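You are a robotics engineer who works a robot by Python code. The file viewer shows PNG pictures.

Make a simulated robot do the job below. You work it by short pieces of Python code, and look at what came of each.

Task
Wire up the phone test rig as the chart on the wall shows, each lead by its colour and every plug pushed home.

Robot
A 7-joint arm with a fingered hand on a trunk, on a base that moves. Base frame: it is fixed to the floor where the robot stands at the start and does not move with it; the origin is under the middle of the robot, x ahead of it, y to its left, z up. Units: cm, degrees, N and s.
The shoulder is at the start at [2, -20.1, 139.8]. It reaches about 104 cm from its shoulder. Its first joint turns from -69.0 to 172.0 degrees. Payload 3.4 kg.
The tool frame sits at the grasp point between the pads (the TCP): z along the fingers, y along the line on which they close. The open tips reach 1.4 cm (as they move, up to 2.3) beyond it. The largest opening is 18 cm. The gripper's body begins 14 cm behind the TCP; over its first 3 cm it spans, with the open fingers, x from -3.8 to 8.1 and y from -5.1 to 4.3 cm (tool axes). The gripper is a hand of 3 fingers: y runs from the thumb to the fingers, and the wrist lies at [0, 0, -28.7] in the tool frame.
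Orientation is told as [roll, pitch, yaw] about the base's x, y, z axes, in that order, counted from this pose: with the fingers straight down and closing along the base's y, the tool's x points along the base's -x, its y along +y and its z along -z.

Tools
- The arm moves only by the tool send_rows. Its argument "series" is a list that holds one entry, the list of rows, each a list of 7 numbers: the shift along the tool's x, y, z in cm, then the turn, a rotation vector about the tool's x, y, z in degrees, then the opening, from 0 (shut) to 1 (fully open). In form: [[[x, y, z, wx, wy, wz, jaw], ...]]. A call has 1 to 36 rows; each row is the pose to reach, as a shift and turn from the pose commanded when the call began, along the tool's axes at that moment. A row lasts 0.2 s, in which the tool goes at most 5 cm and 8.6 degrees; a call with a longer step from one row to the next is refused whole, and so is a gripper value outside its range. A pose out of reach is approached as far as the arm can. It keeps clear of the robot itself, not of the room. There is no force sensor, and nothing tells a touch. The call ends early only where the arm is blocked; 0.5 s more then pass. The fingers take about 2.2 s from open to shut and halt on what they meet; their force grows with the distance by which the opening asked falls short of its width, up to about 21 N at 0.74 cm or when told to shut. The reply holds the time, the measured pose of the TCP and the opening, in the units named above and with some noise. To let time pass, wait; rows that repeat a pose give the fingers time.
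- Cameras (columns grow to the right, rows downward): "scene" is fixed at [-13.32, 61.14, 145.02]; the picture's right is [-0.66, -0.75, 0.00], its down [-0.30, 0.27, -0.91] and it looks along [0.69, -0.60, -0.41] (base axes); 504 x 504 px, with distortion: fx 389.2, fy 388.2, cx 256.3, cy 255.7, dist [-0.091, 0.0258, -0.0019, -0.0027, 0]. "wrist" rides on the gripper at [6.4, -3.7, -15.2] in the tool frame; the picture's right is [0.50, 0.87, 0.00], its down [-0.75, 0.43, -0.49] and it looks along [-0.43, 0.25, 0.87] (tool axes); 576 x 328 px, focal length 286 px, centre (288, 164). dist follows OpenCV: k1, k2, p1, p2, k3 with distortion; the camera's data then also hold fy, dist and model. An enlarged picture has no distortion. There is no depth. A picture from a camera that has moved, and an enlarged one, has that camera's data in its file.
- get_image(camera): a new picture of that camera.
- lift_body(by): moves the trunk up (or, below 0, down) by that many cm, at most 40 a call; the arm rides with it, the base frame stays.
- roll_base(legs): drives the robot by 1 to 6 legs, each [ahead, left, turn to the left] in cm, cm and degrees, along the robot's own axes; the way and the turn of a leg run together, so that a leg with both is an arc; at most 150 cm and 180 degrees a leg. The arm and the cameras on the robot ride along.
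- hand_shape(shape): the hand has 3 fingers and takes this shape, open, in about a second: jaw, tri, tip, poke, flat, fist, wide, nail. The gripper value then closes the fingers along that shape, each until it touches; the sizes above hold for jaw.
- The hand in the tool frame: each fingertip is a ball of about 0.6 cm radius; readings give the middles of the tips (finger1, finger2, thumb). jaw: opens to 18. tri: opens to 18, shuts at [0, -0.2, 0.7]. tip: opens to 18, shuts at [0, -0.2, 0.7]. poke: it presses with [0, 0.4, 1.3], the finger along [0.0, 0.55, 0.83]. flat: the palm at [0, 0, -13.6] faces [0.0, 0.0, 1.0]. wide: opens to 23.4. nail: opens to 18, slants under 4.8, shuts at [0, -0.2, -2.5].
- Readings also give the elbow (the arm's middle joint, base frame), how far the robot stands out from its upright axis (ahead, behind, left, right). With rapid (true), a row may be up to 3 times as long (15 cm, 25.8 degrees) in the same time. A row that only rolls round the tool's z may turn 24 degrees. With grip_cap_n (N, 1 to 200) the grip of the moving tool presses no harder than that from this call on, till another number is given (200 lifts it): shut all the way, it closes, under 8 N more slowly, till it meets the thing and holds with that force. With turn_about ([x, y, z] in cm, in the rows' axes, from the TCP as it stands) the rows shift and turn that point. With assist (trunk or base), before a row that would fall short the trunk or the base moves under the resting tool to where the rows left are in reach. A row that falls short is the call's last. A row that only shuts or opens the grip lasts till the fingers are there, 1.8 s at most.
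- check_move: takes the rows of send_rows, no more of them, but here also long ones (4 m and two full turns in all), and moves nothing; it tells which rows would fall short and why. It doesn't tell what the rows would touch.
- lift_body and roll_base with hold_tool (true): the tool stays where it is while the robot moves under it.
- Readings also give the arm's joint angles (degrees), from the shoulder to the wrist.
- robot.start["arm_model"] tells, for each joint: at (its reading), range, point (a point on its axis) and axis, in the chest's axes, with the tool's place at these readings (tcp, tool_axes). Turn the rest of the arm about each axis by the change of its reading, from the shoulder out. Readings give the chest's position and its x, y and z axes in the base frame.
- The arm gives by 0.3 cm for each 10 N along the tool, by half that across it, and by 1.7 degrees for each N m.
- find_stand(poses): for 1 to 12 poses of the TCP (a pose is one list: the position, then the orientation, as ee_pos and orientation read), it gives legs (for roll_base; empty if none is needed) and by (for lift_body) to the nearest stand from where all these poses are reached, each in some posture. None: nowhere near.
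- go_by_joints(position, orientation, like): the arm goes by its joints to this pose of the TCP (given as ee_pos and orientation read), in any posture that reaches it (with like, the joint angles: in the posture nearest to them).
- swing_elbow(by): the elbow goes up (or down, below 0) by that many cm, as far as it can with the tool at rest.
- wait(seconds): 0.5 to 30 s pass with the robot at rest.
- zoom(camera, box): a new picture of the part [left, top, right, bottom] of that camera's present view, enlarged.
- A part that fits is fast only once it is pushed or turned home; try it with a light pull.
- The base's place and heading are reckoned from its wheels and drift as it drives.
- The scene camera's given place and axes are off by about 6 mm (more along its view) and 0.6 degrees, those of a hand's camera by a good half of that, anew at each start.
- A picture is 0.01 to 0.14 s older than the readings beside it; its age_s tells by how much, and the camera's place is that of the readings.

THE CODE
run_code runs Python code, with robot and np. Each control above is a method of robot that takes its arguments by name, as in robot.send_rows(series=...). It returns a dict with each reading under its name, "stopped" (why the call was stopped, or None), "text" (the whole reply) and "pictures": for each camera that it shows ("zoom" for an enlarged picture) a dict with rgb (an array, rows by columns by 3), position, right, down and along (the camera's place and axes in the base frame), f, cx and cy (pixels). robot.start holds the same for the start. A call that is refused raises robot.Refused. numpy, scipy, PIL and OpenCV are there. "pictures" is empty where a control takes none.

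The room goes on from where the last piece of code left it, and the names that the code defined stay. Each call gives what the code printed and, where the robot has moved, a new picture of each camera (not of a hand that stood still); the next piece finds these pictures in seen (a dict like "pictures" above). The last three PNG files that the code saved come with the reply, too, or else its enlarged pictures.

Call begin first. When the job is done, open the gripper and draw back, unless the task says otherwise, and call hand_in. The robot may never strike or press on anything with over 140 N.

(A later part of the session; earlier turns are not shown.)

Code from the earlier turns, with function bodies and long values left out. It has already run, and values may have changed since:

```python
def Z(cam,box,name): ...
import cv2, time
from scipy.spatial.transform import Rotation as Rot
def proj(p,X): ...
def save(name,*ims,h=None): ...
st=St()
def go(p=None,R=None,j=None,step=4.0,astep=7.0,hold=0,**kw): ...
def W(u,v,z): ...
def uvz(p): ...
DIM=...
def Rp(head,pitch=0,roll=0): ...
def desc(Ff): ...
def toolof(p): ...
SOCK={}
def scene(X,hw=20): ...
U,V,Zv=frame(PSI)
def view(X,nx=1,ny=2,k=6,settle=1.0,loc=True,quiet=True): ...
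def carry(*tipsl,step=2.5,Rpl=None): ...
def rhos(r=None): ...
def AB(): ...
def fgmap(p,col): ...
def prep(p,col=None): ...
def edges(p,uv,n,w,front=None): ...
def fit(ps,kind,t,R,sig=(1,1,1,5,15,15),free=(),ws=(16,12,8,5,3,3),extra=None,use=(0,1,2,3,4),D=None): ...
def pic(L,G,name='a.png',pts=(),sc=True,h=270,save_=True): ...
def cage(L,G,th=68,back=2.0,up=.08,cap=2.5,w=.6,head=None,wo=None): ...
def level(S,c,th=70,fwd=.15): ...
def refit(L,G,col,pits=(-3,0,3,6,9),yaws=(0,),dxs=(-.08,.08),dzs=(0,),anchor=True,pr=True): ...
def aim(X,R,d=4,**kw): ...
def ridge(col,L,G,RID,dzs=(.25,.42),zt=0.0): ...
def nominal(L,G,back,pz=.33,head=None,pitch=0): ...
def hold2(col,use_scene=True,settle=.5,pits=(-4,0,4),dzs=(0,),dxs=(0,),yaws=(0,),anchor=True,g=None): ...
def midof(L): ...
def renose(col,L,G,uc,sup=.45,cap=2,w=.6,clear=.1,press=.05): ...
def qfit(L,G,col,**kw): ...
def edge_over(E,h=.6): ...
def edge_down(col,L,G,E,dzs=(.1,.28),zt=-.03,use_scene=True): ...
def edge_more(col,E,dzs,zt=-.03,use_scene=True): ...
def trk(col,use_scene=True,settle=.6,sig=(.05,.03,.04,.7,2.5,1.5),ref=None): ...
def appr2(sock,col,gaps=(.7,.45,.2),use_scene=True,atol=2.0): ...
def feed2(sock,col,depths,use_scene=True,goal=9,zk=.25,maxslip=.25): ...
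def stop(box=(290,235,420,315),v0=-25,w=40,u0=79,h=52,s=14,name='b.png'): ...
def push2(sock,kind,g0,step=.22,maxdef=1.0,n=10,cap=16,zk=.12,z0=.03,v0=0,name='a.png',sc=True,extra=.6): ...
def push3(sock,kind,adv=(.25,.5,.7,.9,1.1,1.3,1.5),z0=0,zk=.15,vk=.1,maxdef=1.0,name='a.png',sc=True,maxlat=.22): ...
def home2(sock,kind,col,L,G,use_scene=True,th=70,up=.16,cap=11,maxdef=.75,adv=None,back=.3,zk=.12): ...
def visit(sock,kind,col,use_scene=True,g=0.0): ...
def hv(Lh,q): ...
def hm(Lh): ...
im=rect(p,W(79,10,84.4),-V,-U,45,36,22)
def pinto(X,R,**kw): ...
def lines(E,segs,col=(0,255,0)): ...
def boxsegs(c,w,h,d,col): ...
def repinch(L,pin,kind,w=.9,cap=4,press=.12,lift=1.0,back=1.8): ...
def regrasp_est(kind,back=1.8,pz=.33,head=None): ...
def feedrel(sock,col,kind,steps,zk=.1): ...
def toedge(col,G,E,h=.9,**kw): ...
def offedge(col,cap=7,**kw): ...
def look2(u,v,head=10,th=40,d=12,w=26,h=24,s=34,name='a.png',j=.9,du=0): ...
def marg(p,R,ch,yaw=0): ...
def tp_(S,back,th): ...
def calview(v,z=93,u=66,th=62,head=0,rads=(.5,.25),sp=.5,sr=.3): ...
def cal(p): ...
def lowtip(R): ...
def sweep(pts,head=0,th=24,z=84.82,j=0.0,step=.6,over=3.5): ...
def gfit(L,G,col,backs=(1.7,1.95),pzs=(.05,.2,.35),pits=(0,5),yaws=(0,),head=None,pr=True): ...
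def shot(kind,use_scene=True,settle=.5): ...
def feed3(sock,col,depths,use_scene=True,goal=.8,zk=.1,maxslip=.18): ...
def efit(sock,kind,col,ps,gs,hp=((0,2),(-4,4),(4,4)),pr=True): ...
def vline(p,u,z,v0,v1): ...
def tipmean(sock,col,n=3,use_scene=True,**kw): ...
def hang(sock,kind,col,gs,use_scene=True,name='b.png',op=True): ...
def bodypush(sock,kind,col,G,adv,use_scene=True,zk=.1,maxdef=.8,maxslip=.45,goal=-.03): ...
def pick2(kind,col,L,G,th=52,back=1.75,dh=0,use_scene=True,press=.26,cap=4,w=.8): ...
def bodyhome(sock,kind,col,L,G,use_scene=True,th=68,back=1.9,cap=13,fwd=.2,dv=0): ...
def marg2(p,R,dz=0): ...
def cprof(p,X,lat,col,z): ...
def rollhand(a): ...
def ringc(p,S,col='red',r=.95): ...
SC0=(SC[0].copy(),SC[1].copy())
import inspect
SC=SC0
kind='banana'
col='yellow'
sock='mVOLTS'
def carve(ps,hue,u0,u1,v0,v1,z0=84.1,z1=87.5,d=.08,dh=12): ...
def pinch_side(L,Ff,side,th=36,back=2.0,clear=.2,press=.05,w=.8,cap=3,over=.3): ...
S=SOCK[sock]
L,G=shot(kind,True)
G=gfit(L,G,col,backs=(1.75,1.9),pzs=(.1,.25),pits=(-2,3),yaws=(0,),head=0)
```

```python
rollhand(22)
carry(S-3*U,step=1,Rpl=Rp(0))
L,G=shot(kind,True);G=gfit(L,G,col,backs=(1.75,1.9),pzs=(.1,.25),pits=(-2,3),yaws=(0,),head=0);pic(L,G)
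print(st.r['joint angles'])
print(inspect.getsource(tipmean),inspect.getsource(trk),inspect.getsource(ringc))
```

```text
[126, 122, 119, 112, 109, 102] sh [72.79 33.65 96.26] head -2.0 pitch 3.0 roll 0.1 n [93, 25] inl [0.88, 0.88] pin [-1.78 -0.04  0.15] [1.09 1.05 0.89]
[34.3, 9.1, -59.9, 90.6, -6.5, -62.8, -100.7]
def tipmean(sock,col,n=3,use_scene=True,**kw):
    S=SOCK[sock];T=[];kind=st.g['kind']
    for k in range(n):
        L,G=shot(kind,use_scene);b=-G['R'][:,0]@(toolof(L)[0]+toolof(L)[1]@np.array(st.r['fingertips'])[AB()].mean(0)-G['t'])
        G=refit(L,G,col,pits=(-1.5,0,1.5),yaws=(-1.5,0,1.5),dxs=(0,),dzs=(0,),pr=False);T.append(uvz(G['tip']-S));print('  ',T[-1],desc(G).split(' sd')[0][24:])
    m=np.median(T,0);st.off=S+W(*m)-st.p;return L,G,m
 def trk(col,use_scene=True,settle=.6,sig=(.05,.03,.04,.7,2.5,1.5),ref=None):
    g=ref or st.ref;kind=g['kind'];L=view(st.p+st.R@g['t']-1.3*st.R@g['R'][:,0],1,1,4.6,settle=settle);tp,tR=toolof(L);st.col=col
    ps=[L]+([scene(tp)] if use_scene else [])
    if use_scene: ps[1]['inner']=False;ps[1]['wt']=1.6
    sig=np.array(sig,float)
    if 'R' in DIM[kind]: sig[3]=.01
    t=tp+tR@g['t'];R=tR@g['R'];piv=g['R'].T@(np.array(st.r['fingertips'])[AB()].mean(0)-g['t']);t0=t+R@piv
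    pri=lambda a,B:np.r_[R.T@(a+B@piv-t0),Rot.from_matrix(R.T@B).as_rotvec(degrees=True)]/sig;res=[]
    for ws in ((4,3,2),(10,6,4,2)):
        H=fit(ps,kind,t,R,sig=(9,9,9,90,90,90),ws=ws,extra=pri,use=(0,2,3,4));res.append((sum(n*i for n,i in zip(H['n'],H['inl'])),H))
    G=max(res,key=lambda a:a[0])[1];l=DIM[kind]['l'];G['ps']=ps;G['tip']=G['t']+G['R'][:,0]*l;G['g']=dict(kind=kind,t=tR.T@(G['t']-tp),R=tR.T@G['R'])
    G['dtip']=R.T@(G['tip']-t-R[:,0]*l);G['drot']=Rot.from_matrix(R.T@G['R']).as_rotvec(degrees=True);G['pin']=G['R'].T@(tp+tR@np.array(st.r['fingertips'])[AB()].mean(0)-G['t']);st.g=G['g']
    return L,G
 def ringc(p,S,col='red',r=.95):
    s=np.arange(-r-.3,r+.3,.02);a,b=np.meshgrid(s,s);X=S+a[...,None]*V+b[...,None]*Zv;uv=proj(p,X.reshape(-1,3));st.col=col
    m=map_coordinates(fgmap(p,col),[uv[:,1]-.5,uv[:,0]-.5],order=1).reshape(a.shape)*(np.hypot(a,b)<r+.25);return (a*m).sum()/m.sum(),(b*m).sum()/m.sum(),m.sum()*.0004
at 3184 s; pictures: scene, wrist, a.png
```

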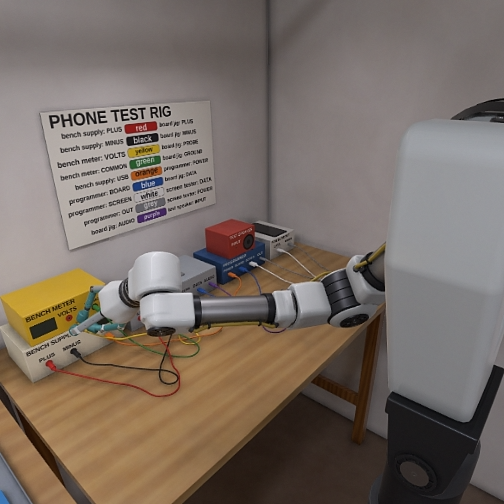

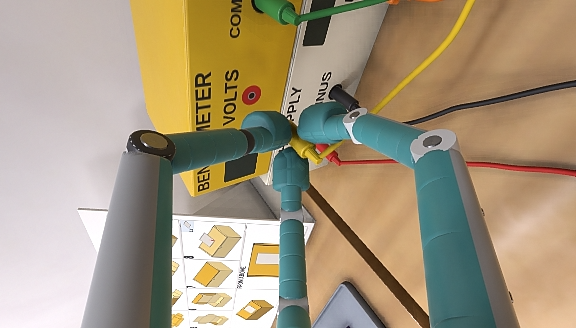

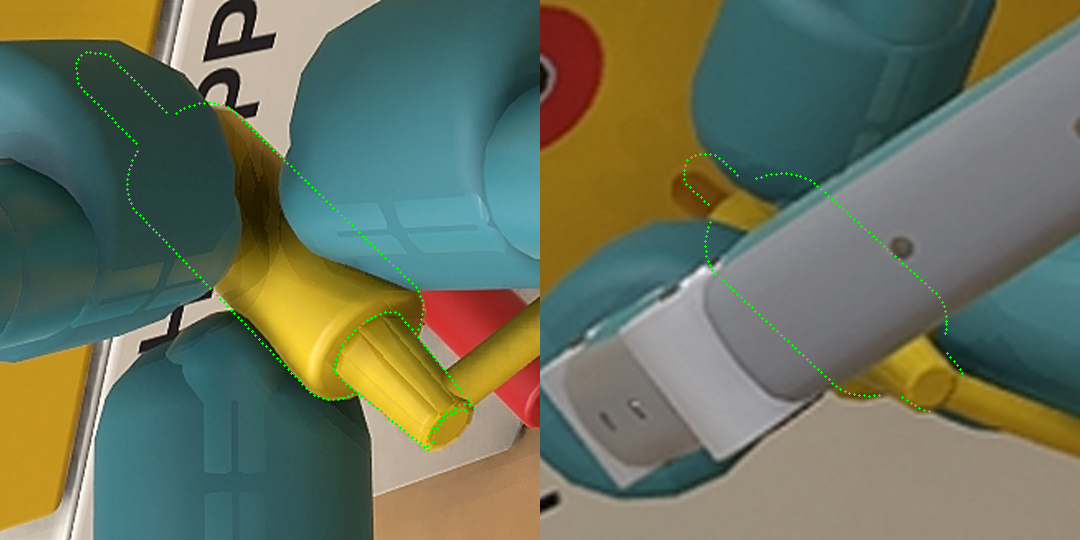

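```python
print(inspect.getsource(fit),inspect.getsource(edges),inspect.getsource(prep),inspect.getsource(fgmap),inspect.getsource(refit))
Zs=scene(S-1.5*U);print(ringc(Zs,S,'red',r=.75))
Lr=view(S,1,1,4.6,settle=.3);print(ringc(Lr,S,'red',r=.75))
def cropm(p,X,hw,size=600,pts=()):
    c=proj(p,X);M=np.array([[size/2/hw,0,size/2-c[0]*size/2/hw],[0,size/2/hw,size/2-c[1]*size/2/hw]])
    M2=M.copy();M2[:,2]+=.5*(M[0,0]-1)
    im=cv2.warpAffine(p['rgb'],M2,(size,size),flags=cv2.INTER_CUBIC)
    for Y in pts:
        y=M@np.r_[proj(p,Y),1];cv2.drawMarker(im,tuple(np.round(y-.5).astype(int)),(0,255,255),cv2.MARKER_CROSS,12,1)
    return im,M
im,M=cropm(Zs,S-1.5*U,70,800,[S,G['tip']-.17*G['R'][:,0]]);im2,_=cropm(Lr,S,90,800,[S])
save('a.png',im,im2)
```

```text
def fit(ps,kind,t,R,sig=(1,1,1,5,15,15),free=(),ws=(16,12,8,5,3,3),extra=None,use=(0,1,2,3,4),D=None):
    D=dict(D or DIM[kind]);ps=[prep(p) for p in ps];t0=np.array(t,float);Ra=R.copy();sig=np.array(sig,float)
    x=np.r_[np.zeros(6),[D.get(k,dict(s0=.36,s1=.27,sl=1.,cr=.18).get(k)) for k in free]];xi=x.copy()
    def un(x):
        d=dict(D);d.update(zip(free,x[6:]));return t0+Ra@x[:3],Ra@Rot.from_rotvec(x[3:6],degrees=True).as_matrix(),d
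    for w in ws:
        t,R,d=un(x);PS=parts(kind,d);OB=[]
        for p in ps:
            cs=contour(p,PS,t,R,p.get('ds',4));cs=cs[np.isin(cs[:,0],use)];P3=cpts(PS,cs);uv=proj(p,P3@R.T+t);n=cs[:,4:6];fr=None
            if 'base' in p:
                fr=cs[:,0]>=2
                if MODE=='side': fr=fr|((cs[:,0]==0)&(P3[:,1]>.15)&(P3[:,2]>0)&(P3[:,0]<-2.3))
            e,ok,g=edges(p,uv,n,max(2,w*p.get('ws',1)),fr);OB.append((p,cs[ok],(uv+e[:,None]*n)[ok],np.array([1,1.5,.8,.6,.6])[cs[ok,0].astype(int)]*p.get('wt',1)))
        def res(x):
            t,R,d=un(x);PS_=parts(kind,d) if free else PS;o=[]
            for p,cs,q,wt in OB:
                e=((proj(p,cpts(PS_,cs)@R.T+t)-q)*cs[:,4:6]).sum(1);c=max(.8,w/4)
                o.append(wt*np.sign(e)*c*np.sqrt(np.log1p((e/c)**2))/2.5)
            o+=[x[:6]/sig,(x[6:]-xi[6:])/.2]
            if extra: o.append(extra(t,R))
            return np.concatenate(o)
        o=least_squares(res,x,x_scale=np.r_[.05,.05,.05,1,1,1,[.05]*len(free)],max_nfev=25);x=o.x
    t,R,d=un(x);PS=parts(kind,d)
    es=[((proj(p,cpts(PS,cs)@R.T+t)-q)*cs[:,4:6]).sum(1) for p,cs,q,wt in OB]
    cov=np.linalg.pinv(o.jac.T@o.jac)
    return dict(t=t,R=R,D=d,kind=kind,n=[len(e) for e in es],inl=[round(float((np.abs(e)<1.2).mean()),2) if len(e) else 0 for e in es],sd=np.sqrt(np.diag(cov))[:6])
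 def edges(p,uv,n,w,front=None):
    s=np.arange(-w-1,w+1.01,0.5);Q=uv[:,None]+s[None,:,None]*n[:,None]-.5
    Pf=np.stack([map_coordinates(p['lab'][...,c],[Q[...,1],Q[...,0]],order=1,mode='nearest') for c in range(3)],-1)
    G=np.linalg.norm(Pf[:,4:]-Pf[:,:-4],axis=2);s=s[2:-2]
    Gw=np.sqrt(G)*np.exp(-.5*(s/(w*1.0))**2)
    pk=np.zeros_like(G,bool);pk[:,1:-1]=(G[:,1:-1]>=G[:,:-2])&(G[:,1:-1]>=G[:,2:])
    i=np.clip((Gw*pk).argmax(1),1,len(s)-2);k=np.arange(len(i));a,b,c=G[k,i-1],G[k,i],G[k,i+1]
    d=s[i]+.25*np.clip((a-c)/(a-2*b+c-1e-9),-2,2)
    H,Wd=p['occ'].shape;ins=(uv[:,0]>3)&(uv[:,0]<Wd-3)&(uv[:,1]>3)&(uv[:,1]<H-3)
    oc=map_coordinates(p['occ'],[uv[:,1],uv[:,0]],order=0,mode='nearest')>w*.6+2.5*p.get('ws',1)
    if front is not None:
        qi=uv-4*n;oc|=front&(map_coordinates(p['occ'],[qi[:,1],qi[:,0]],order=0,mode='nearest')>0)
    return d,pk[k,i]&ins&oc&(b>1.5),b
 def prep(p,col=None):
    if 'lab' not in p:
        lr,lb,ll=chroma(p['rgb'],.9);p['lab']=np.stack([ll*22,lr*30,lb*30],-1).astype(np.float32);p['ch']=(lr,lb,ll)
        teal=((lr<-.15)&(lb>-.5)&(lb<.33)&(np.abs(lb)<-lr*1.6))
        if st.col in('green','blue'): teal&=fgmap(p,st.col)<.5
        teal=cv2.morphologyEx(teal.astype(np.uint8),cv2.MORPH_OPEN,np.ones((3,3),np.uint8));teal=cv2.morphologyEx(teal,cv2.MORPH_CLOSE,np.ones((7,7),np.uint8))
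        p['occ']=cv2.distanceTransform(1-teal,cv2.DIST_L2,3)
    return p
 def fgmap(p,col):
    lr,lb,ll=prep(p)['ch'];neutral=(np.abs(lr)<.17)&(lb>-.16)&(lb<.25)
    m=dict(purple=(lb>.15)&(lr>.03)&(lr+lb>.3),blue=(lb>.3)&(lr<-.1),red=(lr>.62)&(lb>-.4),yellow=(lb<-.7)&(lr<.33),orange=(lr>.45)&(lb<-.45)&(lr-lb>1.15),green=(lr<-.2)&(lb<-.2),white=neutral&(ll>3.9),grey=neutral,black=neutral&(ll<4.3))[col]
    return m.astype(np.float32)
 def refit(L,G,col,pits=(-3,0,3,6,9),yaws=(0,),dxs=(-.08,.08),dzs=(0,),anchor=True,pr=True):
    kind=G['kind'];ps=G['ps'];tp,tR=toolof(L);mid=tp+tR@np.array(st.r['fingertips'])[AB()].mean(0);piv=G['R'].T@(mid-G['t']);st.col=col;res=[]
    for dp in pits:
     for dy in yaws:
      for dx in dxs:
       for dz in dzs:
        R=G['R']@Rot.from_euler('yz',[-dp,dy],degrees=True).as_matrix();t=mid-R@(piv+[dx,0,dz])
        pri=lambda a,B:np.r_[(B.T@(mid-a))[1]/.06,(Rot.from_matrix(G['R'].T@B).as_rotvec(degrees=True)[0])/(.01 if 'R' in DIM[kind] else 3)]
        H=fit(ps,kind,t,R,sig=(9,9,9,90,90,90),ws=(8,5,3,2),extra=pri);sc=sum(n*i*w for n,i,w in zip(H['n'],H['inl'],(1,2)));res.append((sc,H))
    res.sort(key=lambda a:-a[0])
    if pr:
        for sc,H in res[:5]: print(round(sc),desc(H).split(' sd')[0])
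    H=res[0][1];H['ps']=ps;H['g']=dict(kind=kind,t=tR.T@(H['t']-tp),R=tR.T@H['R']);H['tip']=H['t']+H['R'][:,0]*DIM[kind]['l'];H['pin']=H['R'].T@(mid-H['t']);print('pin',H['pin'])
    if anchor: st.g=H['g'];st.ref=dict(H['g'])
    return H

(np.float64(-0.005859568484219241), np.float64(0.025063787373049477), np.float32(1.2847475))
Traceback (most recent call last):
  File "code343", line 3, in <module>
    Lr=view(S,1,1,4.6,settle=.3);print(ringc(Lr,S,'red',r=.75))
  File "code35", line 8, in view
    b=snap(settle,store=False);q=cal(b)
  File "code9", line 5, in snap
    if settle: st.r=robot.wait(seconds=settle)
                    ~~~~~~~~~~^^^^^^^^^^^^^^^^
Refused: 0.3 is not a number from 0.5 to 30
at 3186 s; pictures: 5073_zoom.png
```

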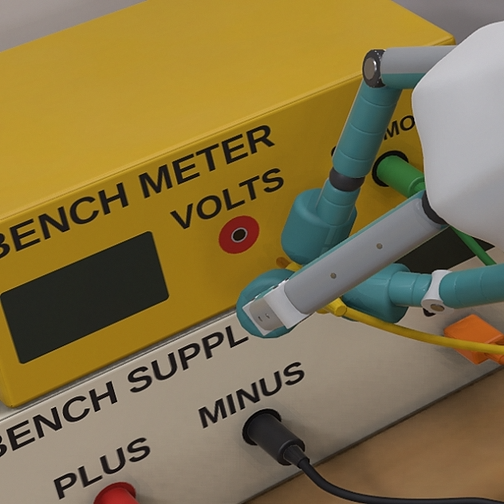

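```python
def cropm(p,X,hw,size=600,pts=()):
    c=proj(p,X);M=np.array([[size/2/hw,0,size/2-c[0]*size/2/hw],[0,size/2/hw,size/2-c[1]*size/2/hw]])
    M2=M.copy();M2[:,2]+=.5*(M[0,0]-1)
    im=cv2.warpAffine(p['rgb'],M2,(size,size),flags=cv2.INTER_CUBIC)
    for Y in pts:
        y=M@np.r_[proj(p,Y),1];cv2.drawMarker(im,tuple(np.round(y-.5).astype(int)),(0,255,255),cv2.MARKER_CROSS,12,1)
    return im,M
Lr=view(S,1,1,4.6,settle=.5);print(ringc(Lr,S,'red',r=.75))
c=proj(Zs,G['tip']).astype(int);lr,lb,ll=prep(Zs)['ch']
np.set_printoptions(linewidth=220)
print(c);print(lr[c[1]-6:c[1]+14,c[0]-12:c[0]+8].round(2))
im,M=cropm(Zs,S-2.8*U,45,800,[S,G['tip']-.17*G['R'][:,0]]);im2,_=cropm(Lr,S,90,800,[S])
save('a.png',im,im2)
```

```text
(np.float64(-0.019634848142003346), np.float64(0.0046039188713029415), np.float32(1.5553026))
[281 254]
[[ 0.28  0.27  0.27  0.27  0.27  0.27  0.28  0.28  0.28  0.28  0.27  0.23  0.15 -0.01 -0.22 -0.41 -0.51 -0.54 -0.56 -0.56]
 [ 0.28  0.27  0.27  0.27  0.27  0.27  0.27  0.28  0.28  0.28  0.27  0.25  0.18  0.06 -0.13 -0.33 -0.46 -0.53 -0.56 -0.56]
 [ 0.28  0.27  0.27  0.27  0.27  0.27  0.27  0.28  0.28  0.28  0.28  0.26  0.22  0.13 -0.01 -0.19 -0.38 -0.49 -0.55 -0.56]
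 [ 0.27  0.27  0.27  0.27  0.27  0.27  0.27  0.27  0.28  0.28  0.28  0.27  0.25  0.2   0.1  -0.05 -0.24 -0.41 -0.51 -0.55]
 [ 0.27  0.27  0.27  0.27  0.27  0.27  0.27  0.27  0.28  0.28  0.28  0.28  0.26  0.24  0.18  0.08 -0.09 -0.29 -0.44 -0.52]
 [ 0.27  0.27  0.27  0.27  0.27  0.27  0.27  0.27  0.27  0.28  0.28  0.28  0.27  0.26  0.23  0.16  0.04 -0.13 -0.33 -0.46]
 [ 0.27  0.27  0.27  0.27  0.27  0.27  0.27  0.27  0.27  0.28  0.28  0.28  0.28  0.27  0.26  0.22  0.14  0.01 -0.17 -0.35]
 [ 0.27  0.27  0.27  0.27  0.27  0.27  0.27  0.28  0.28  0.28  0.29  0.29  0.29  0.29  0.28  0.25  0.21  0.13 -0.01 -0.19]
 [ 0.28  0.28  0.27  0.27  0.27  0.27  0.28  0.28  0.29  0.31  0.32  0.33  0.32  0.31  0.3   0.28  0.26  0.21  0.12 -0.01]
 [ 0.28  0.28  0.28  0.28  0.28  0.28  0.28  0.3   0.33  0.36  0.38  0.39  0.39  0.37  0.35  0.32  0.3   0.27  0.21  0.12]
 [ 0.28  0.28  0.28  0.28  0.28  0.28  0.29  0.33  0.38  0.42  0.44  0.44  0.45  0.43  0.41  0.38  0.34  0.31  0.26  0.2 ]
 [ 0.28  0.28  0.28  0.28  0.28  0.29  0.31  0.36  0.43  0.46  0.46  0.46  0.46  0.45  0.44  0.42  0.39  0.35  0.31  0.26]
 [ 0.28  0.28  0.28  0.28  0.28  0.29  0.32  0.39  0.46  0.48  0.48  0.47  0.46  0.45  0.44  0.44  0.42  0.39  0.36  0.31]
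 [ 0.28  0.28  0.28  0.28  0.28  0.29  0.32  0.39  0.46  0.49  0.49  0.48  0.47  0.46  0.45  0.44  0.44  0.43  0.4   0.36]
 [ 0.28  0.28  0.28  0.28  0.28  0.29  0.32  0.38  0.44  0.47  0.48  0.49  0.49  0.47  0.45  0.44  0.44  0.44  0.43  0.4 ]
 [ 0.28  0.28  0.28  0.28  0.28  0.29  0.31  0.36  0.41  0.45  0.47  0.48  0.48  0.48  0.46  0.45  0.44  0.43  0.43  0.39]
 [ 0.28  0.28  0.28  0.28  0.28  0.28  0.3   0.33  0.38  0.42  0.44  0.45  0.46  0.47  0.46  0.45  0.44  0.43  0.39  0.33]
 [ 0.28  0.28  0.28  0.28  0.28  0.28  0.29  0.3   0.33  0.36  0.4   0.42  0.44  0.45  0.45  0.45  0.44  0.41  0.34  0.27]
 [ 0.28  0.28  0.27  0.27  0.27  0.27  0.26  0.27  0.28  0.3   0.33  0.36  0.39  0.4   0.41  0.41  0.38  0.32  0.26  0.22]
 [ 0.27  0.26  0.24  0.23  0.22  0.21  0.2   0.19  0.19  0.21  0.22  0.25  0.27  0.29  0.29  0.28  0.25  0.2   0.18  0.18]]
at 3191 s; pictures: scene, wrist, a.png
```

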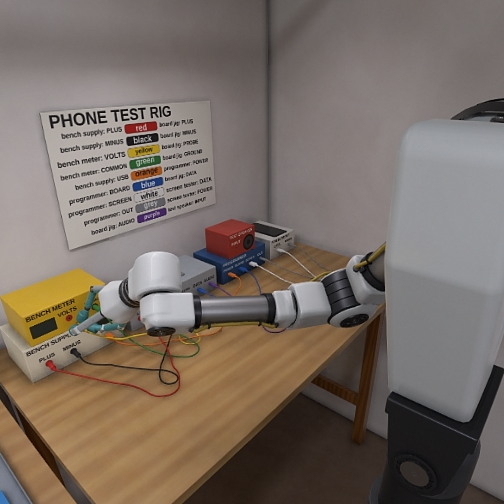

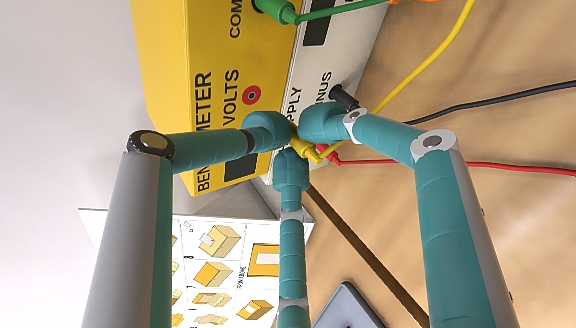

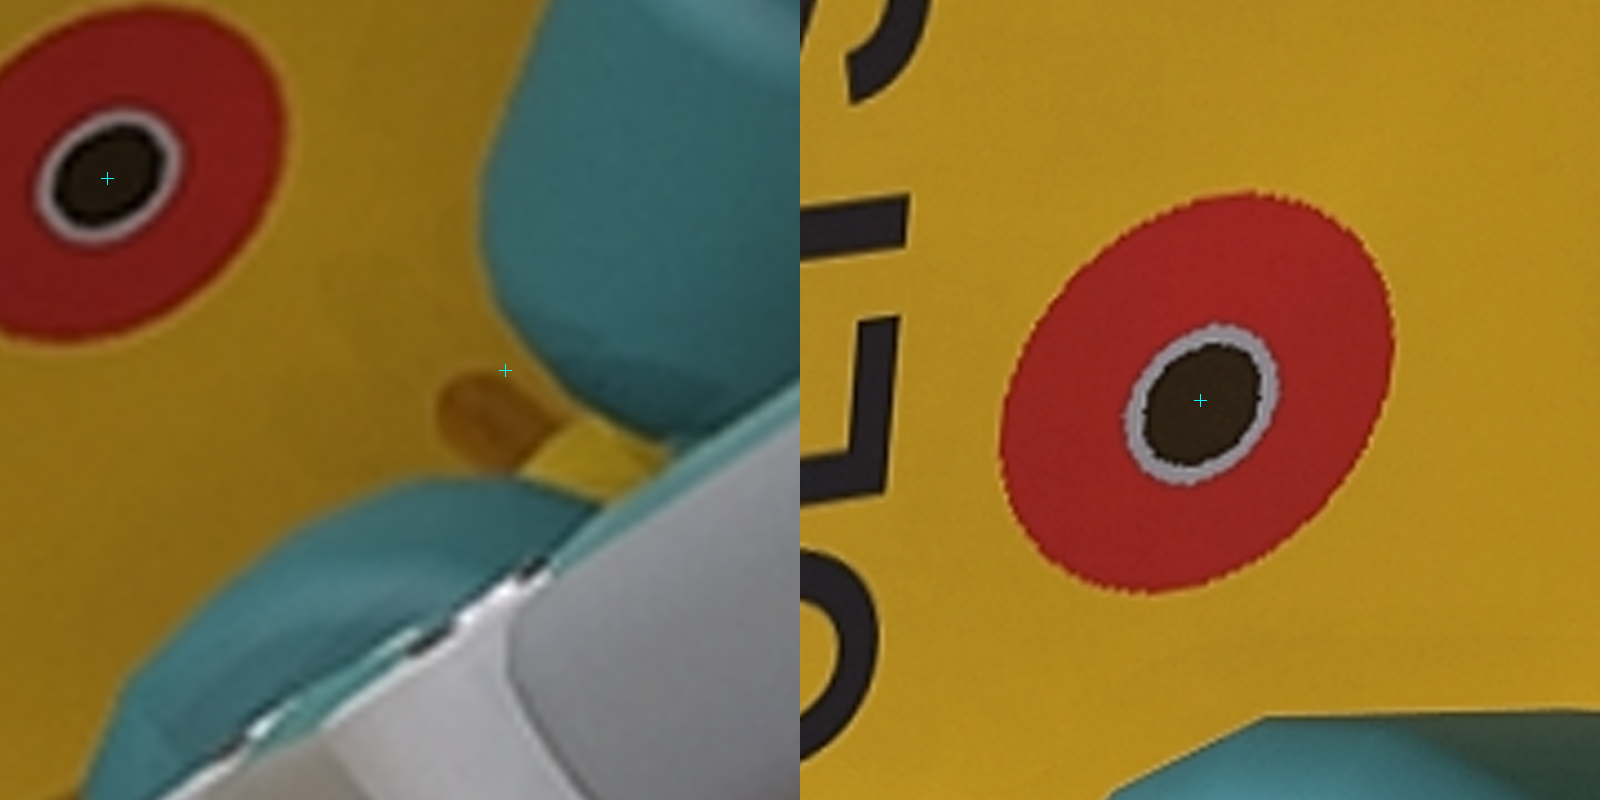

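```python
L,G=shot(kind,True)
G=refit(L,G,col,pits=(-3.5,-2),yaws=(1,2.5),dxs=(0,.08),dzs=(0,));pic(L,G);print(uvz(G['tip']-S))
```

```text
122 sh [72.77 33.74 96.18] head 0.7 pitch 0.4 roll 0.0 n [87, 23] inl [0.92, 0.91]
120 sh [72.77 33.74 96.18] head 0.7 pitch 0.3 roll 0.0 n [87, 24] inl [0.89, 0.88]
119 sh [72.77 33.74 96.18] head 0.6 pitch 0.4 roll 0.0 n [85, 23] inl [0.95, 0.83]
117 sh [72.79 33.75 96.17] head 0.1 pitch 0.8 roll 0.0 n [89, 24] inl [0.89, 0.79]
116 sh [72.79 33.75 96.17] head 0.2 pitch 0.8 roll 0.0 n [89, 23] inl [0.88, 0.83]
pin [-1.77 -0.04  0.15]
[-3.01 -0.19  0.01]
at 3196 s; pictures: scene, wrist, a.png
```

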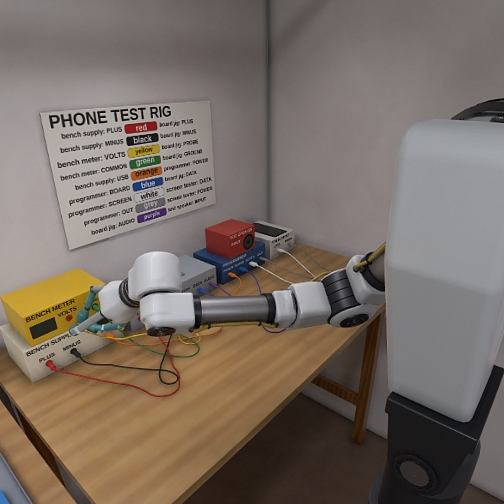

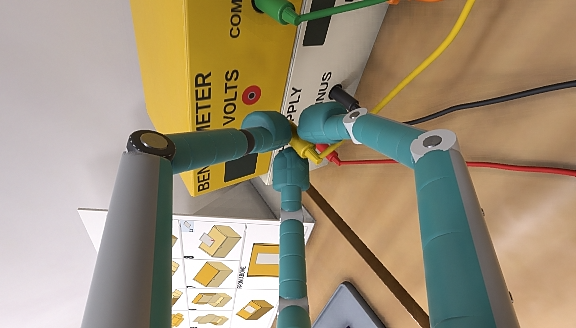

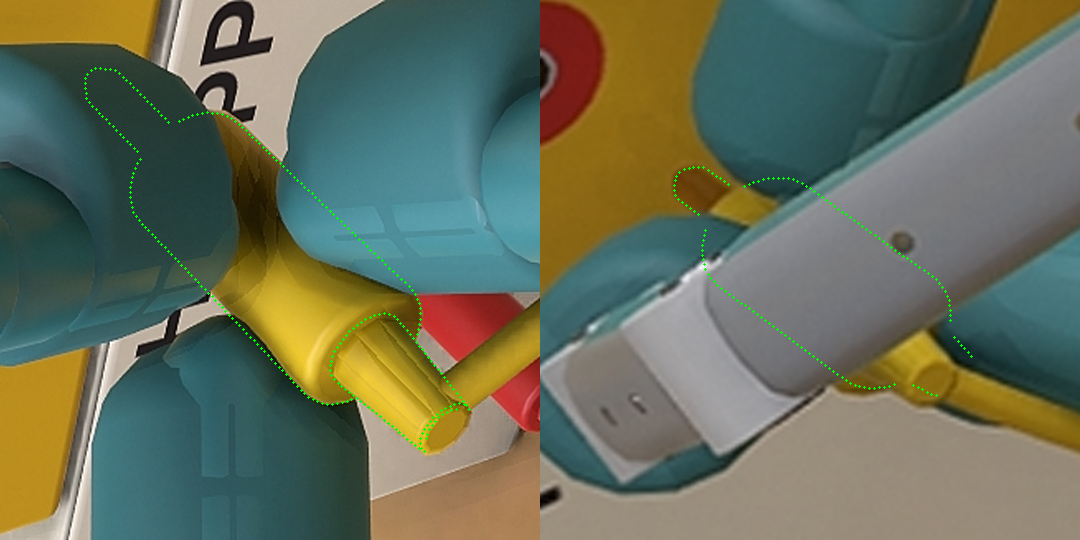

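```python
L,G=appr2(sock,col)
L,G,m=tipmean(sock,col,2)
ims=pic(L,G,save_=False,pts=[S]);im,M=cropm(G['ps'][1],S,30,540,[S,G['tip']-.17*G['R'][:,0]]);save('a.png',*ims,im)
```

```text
appr [-0.66  0.03  0.06] dtip [ 0.01 -0.01  0.02] drot [ 0.  -0.6 -0.5] [90, 27] [0.9, 0.85]
 appr [-0.47 -0.04 -0.07] dtip [ 0.01 -0.05 -0.04] drot [ 0.   0.2 -1.2] [92, 27] [0.7, 0.74]
 appr [-0.22  0.   -0.03] dtip [ 0.01 -0.04 -0.04] drot [ 0.   0.1 -1. ] [98, 28] [0.8, 0.68]
pin [-1.79 -0.07  0.17]
   [-0.2   0.04  0.04] ead 1.3 pitch -0.3 roll 0.3 n [97, 44] inl [0.82, 0.84]
pin [-1.8  -0.08  0.18]
   [-0.2   0.05  0.04] ead 1.3 pitch -0.2 roll 0.3 n [99, 45] inl [0.86, 0.87]
at 3235 s; pictures: scene, wrist, a.png
```

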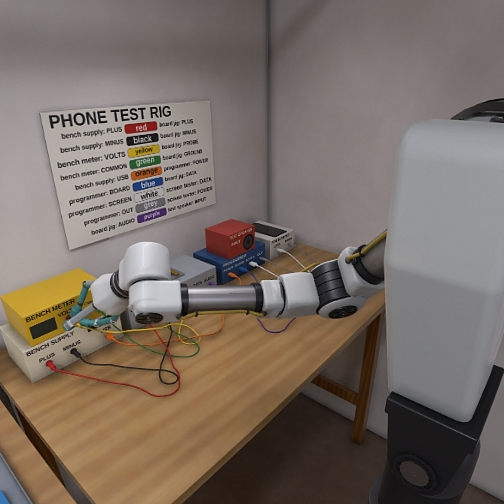

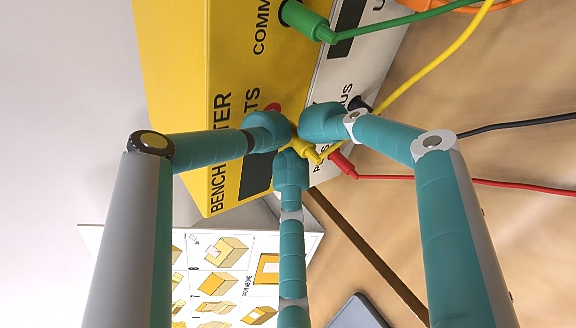

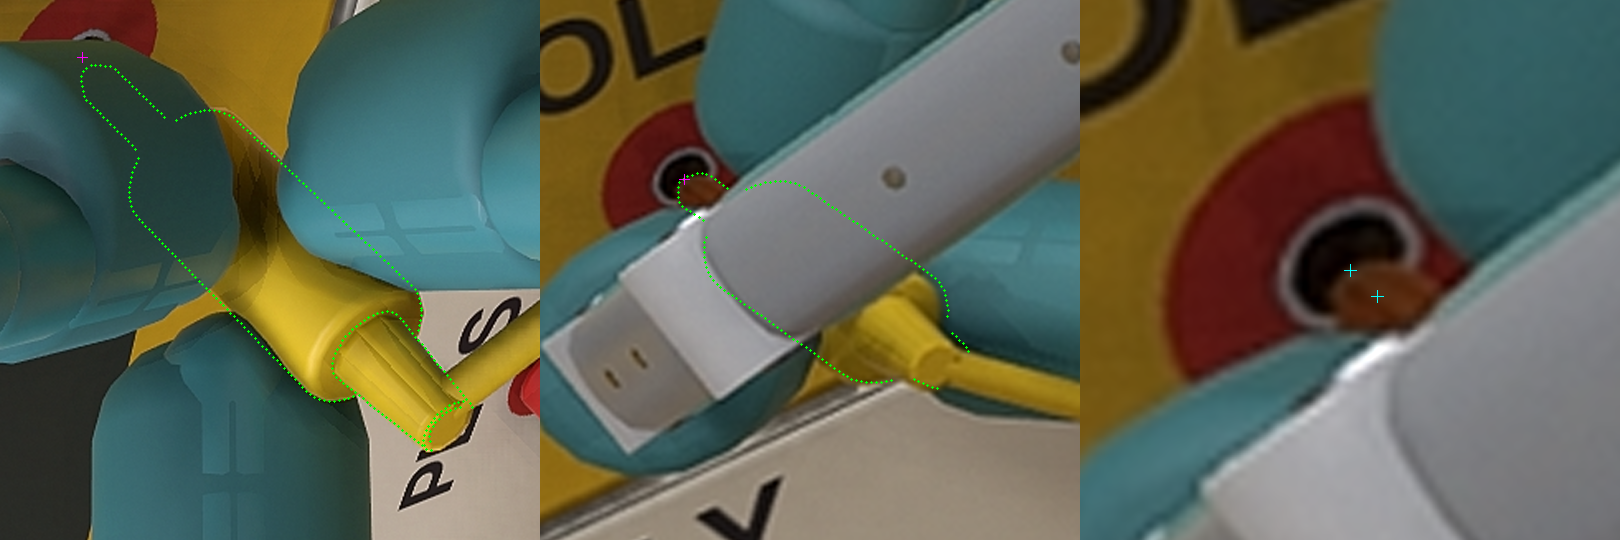

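```python
st.off=st.off+W(0,-.015,-.015)
st.ref=dict(st.g)
L,G,give=feed3(sock,col,[.15,.4,.62,.85],goal=.72)
```

```text
pin [-1.81 -0.09  0.19]
 feed 0.15 hand [ 0.15 -0.05 -0.02] tip [ 0.17 -0.01  0.04] give 0.00 ead 1.6 pitch 1.0 roll 0.3 n [93, 42] inl [0.83, 0.83] [1.09 1.05 0.89]
pin [-1.79 -0.05  0.21]
 feed 0.4 hand [ 0.4  -0.05  0.05] tip [ 0.33 -0.06  0.12] give 0.00 ead 1.0 pitch 1.2 roll 0.3 n [95, 39] inl [0.87, 0.92] [1.05 1.05 0.89]
pin [-1.68 -0.09  0.3 ]
 feed 0.62 hand [ 0.6   0.02 -0.04] tip [0.43 0.02 0.03] give 0.02 ead 0.6 pitch 2.7 roll 0.3 n [95, 40] inl [0.91, 0.9] [1.05 1.05 0.89]
pin [-1.46 -0.04  0.35]
 feed 0.85 hand [0.8  0.04 0.03] tip [ 0.38  0.06 -0.04] give 0.05 ead 2.0 pitch 0.9 roll 0.3 n [88, 30] inl [0.88, 0.93] [1.05 1.07 0.89]
at 3261 s; pictures: scene, wrist, a.png
```

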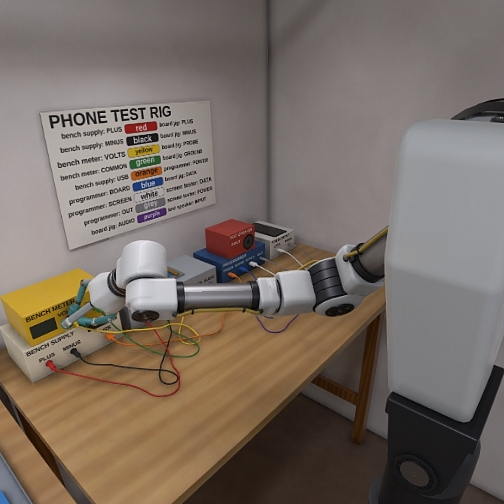

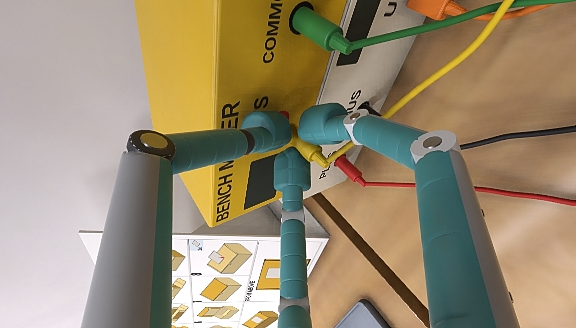

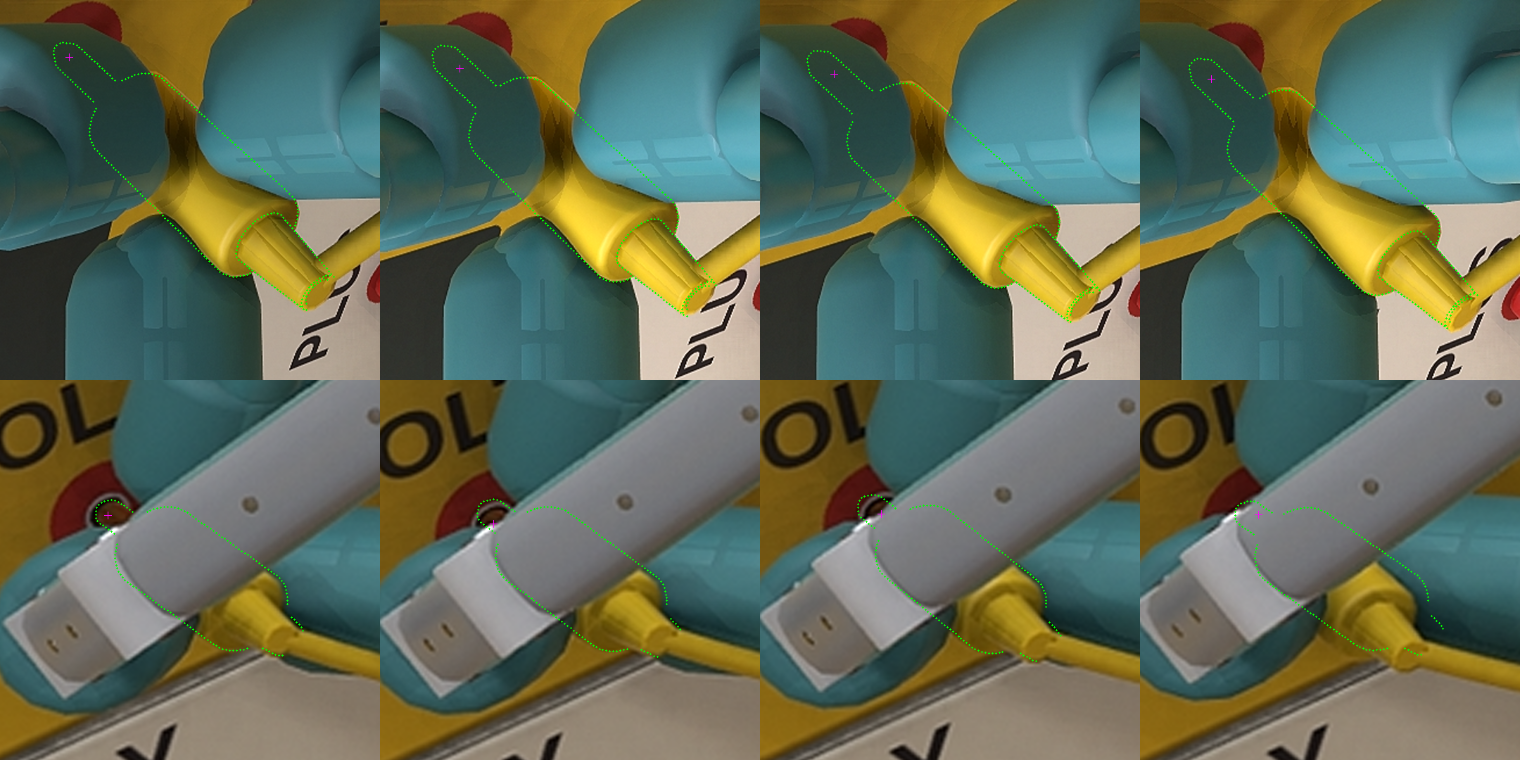

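```python
L,G=shot(kind,True)
G=refit(L,G,col,pits=(0,3,6),yaws=(0,-2.5),dxs=(0,),dzs=(0,.1));ims=pic(L,G,save_=False,pts=[S]);print(uvz(G['tip']-S));
im,M=cropm(G['ps'][1],S-2.5*U,60,540);save('a.png',*ims,im)
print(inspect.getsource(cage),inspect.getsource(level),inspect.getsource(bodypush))
```

```text
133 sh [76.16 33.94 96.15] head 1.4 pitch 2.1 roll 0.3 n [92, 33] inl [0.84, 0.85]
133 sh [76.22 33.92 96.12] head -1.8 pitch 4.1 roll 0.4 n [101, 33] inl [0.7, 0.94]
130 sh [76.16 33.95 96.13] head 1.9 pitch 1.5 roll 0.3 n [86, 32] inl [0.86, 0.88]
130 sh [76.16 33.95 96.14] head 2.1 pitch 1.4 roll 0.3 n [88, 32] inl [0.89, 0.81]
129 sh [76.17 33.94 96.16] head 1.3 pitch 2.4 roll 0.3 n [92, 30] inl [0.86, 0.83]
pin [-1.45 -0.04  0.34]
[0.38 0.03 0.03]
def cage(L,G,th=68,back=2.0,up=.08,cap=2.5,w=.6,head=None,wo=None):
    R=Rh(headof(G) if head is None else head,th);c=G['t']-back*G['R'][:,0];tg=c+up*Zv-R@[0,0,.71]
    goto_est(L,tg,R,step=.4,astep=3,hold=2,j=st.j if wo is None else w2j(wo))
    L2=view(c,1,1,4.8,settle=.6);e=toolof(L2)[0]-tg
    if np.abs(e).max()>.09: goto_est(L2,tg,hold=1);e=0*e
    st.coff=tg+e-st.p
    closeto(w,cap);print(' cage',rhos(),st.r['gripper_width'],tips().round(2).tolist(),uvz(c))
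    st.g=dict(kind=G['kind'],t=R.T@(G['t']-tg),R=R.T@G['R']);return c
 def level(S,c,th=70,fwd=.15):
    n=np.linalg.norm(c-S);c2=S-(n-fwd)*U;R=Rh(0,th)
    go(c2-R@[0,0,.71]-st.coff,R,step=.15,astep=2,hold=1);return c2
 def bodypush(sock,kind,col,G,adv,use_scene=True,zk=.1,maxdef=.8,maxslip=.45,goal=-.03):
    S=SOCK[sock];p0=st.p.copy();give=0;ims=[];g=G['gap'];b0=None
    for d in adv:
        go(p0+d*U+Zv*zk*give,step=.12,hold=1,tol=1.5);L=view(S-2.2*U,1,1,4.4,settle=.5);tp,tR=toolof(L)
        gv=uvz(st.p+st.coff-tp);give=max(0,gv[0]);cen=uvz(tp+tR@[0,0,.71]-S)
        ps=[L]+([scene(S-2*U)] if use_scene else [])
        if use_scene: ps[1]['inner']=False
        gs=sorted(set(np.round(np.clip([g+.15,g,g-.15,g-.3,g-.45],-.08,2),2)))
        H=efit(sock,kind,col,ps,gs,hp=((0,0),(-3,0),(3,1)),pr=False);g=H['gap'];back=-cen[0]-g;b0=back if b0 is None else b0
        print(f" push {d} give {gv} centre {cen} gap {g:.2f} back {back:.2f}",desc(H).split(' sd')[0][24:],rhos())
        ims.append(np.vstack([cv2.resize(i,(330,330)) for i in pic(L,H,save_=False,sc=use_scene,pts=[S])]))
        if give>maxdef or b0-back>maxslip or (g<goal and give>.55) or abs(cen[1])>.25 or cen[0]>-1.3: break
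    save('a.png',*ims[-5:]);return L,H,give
at 3266 s; pictures: scene, wrist, a.png
```

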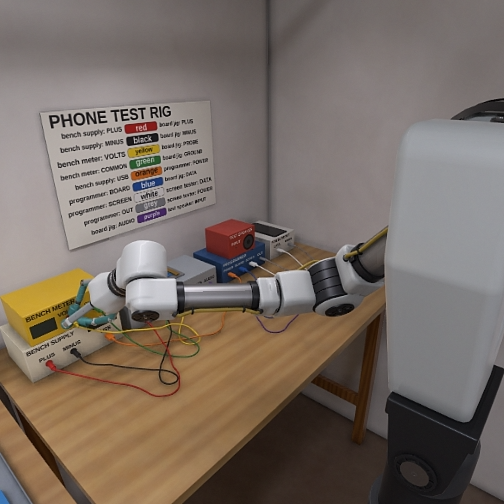

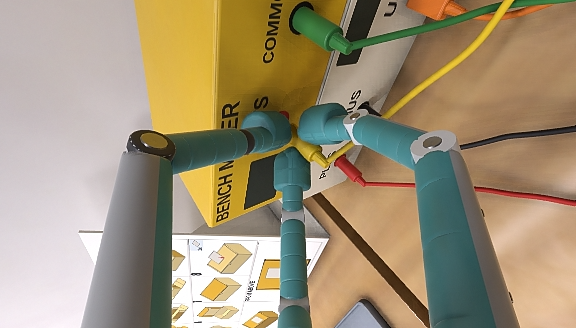

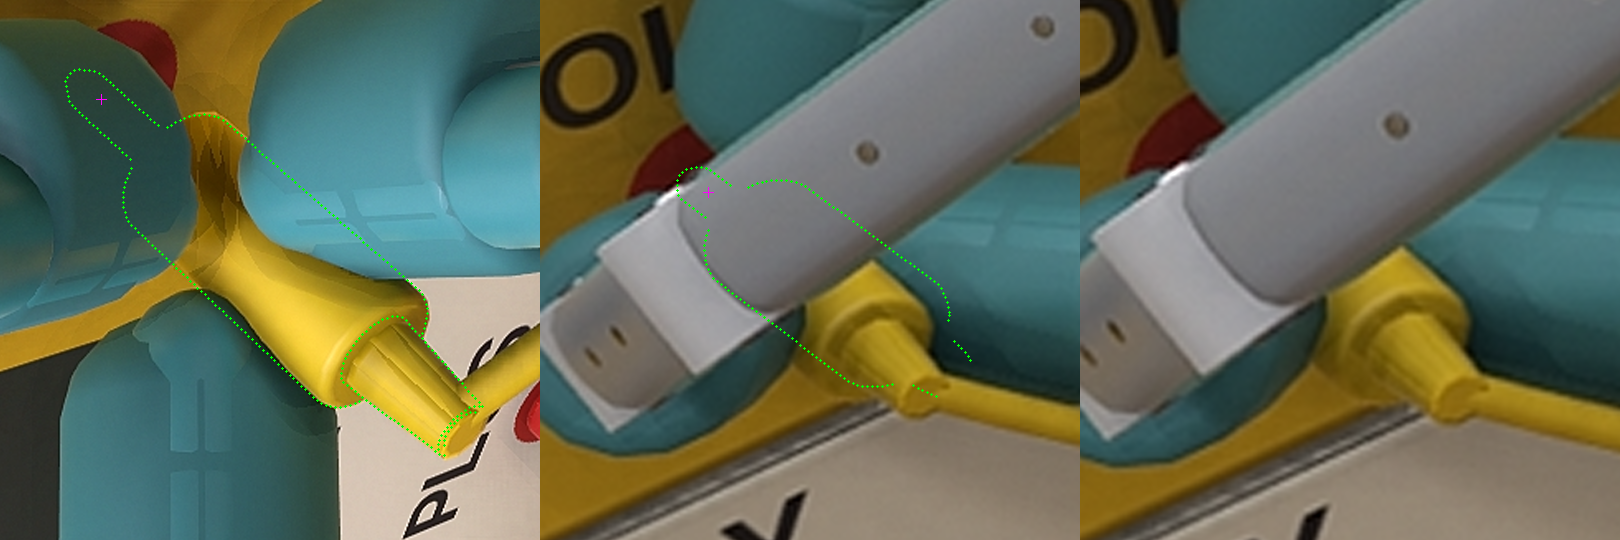

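```python
def tfit(L,G,px,M,col,through=None):
    kind=G['kind'];ps=G['ps'];D=DIM[kind];uv=(np.array(px,float)-M[:,2])/M[0,0];tp,tR=toolof(L);mid=tp+tR@np.array(st.r['fingertips'])[AB()].mean(0);res=[];st.col=col
    def pri(a,B):
        o=[(proj(ps[1],a-B[:,0]*(D['L']+D['sl']))-uv)/.15,[Rot.from_matrix(G['R'].T@B).as_rotvec(degrees=True)[0]/.01]]
        if through is not None: x=a+B[:,0]*((through-a)@U)/(B[:,0]@U);o.append(uvz(x-through)[1:]/.04)
        return np.concatenate(o)
    for dp,dy in((0,0),(3,-3),(5,-3)):
        R=G['R']@Rot.from_euler('yz',[-dp,dy],degrees=True).as_matrix();H=fit(ps,kind,G['tip']-R[:,0]*D['l'],R,sig=(9,9,9,90,90,90),ws=(8,5,3,2),extra=pri);res.append((sum(n*i for n,i in zip(H['n'],H['inl'])),H));print(desc(H).split(' sd')[0])
    H=max(res,key=lambda a:a[0])[1];H['ps']=ps;H['g']=dict(kind=kind,t=tR.T@(H['t']-tp),R=tR.T@H['R']);H['tip']=H['t']+H['R'][:,0]*D['l'];H['pin']=H['R'].T@(mid-H['t']);return H
H=tfit(L,G,(374,401),M,col,S);print(uvz(H['tip']-S),H['pin']);pic(L,H,pts=[S])
```

```text
sh [76.27 33.94 96.08] head -2.8 pitch 4.2 roll 0.5 n [83, 32] inl [0.81, 0.62]
sh [76.27 33.94 96.08] head -2.7 pitch 4.2 roll 0.5 n [84, 32] inl [0.79, 0.56]
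sh [76.27 33.94 96.08] head -2.7 pitch 4.2 roll 0.5 n [84, 32] inl [0.76, 0.56]
[ 0.48 -0.07  0.01] [-1.53 -0.15  0.47]
at 3266 s; pictures: a.png
```

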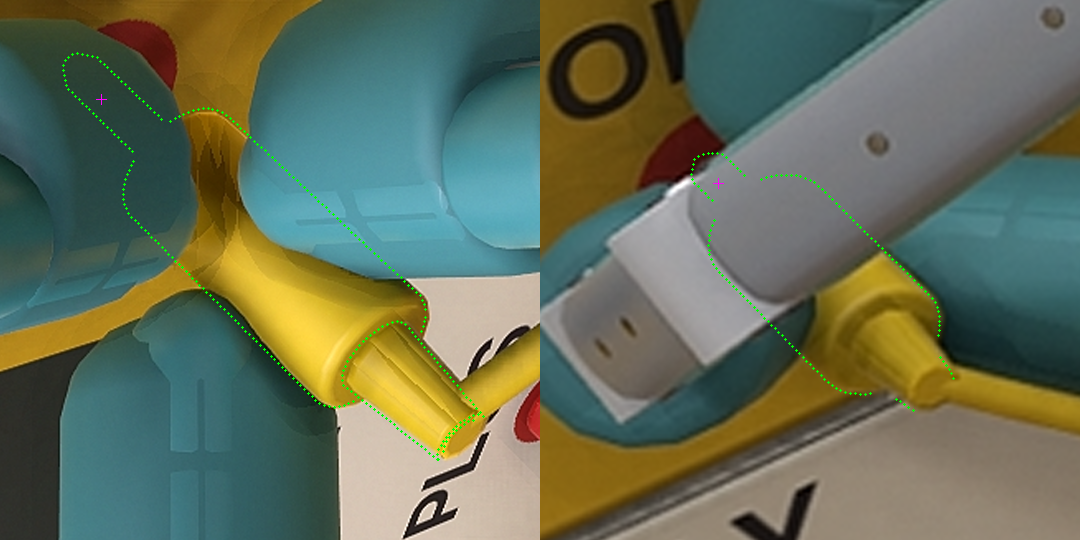

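```python
st.g=H['g'];st.ref=dict(H['g'])
go(st.p+W(.0,-.1,.19),step=.08,hold=1)
go(st.p+W(.15,0,0),step=.08,hold=1)
def vis():
    L,G=shot(kind,True);H=efit(sock,kind,col,G['ps'],(.75,.9,1.05),hp=((0,0),(-2,2),(-3,5)));tp,tR=toolof(L);mid=tp+tR@np.array(st.r['fingertips'])[AB()].mean(0);print('pin',H['R'].T@(mid-H['t']),rhos());H['tip']=H['t']+H['R'][:,0]*DIM[kind]['l']
    ims=pic(L,H,save_=False,pts=[S]);im,M=cropm(G['ps'][1],S-2.5*U,60,540);save('a.png',*ims,im);return L,H,M
L,G,M=vis()
```

```text
gap 0.961 sh [76.29 33.97 96.09] head -1.7 pitch 5.6 roll 0.1 n [83, 21] inl [0.78, 0.9] [84, 72, 56, 56, 50]
pin [-1.32 -0.29  0.68] [0.87 0.85 0.81]
at 3271 s; pictures: scene, wrist, a.png
```

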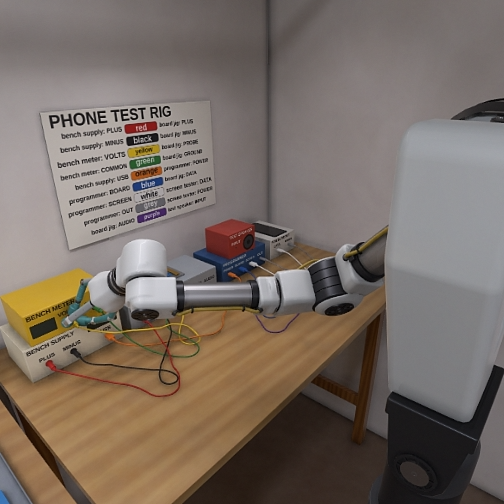

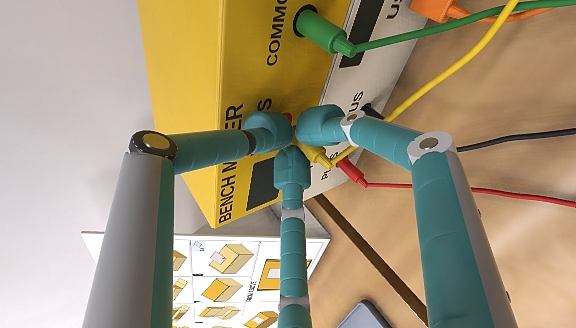

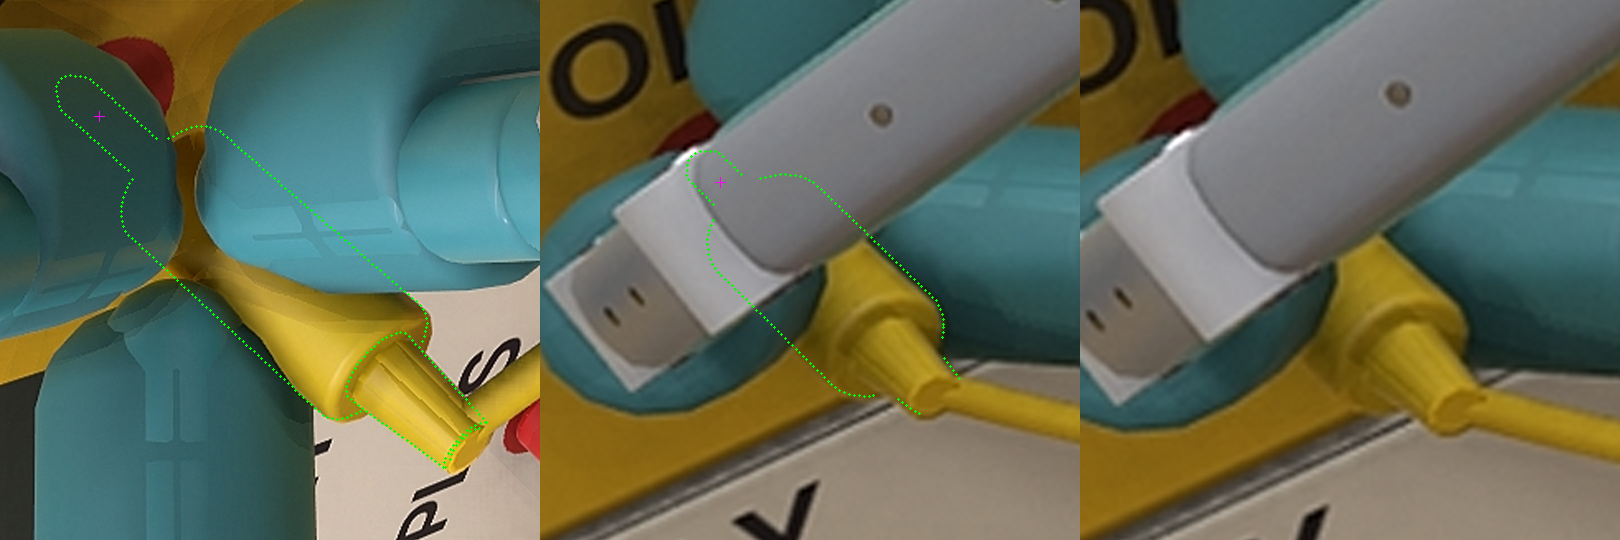

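```python
L,G=hang(sock,kind,col,(.85,1.0,1.15))
```

```text
gap 1.027 sh [76.23 33.95 96.11] head -0.3 pitch 4.0 roll 0.0 n [152, 34] inl [0.78, 0.91] [150, 140, 134, 125, 115]
at 3273 s; pictures: scene, wrist, b.png
```

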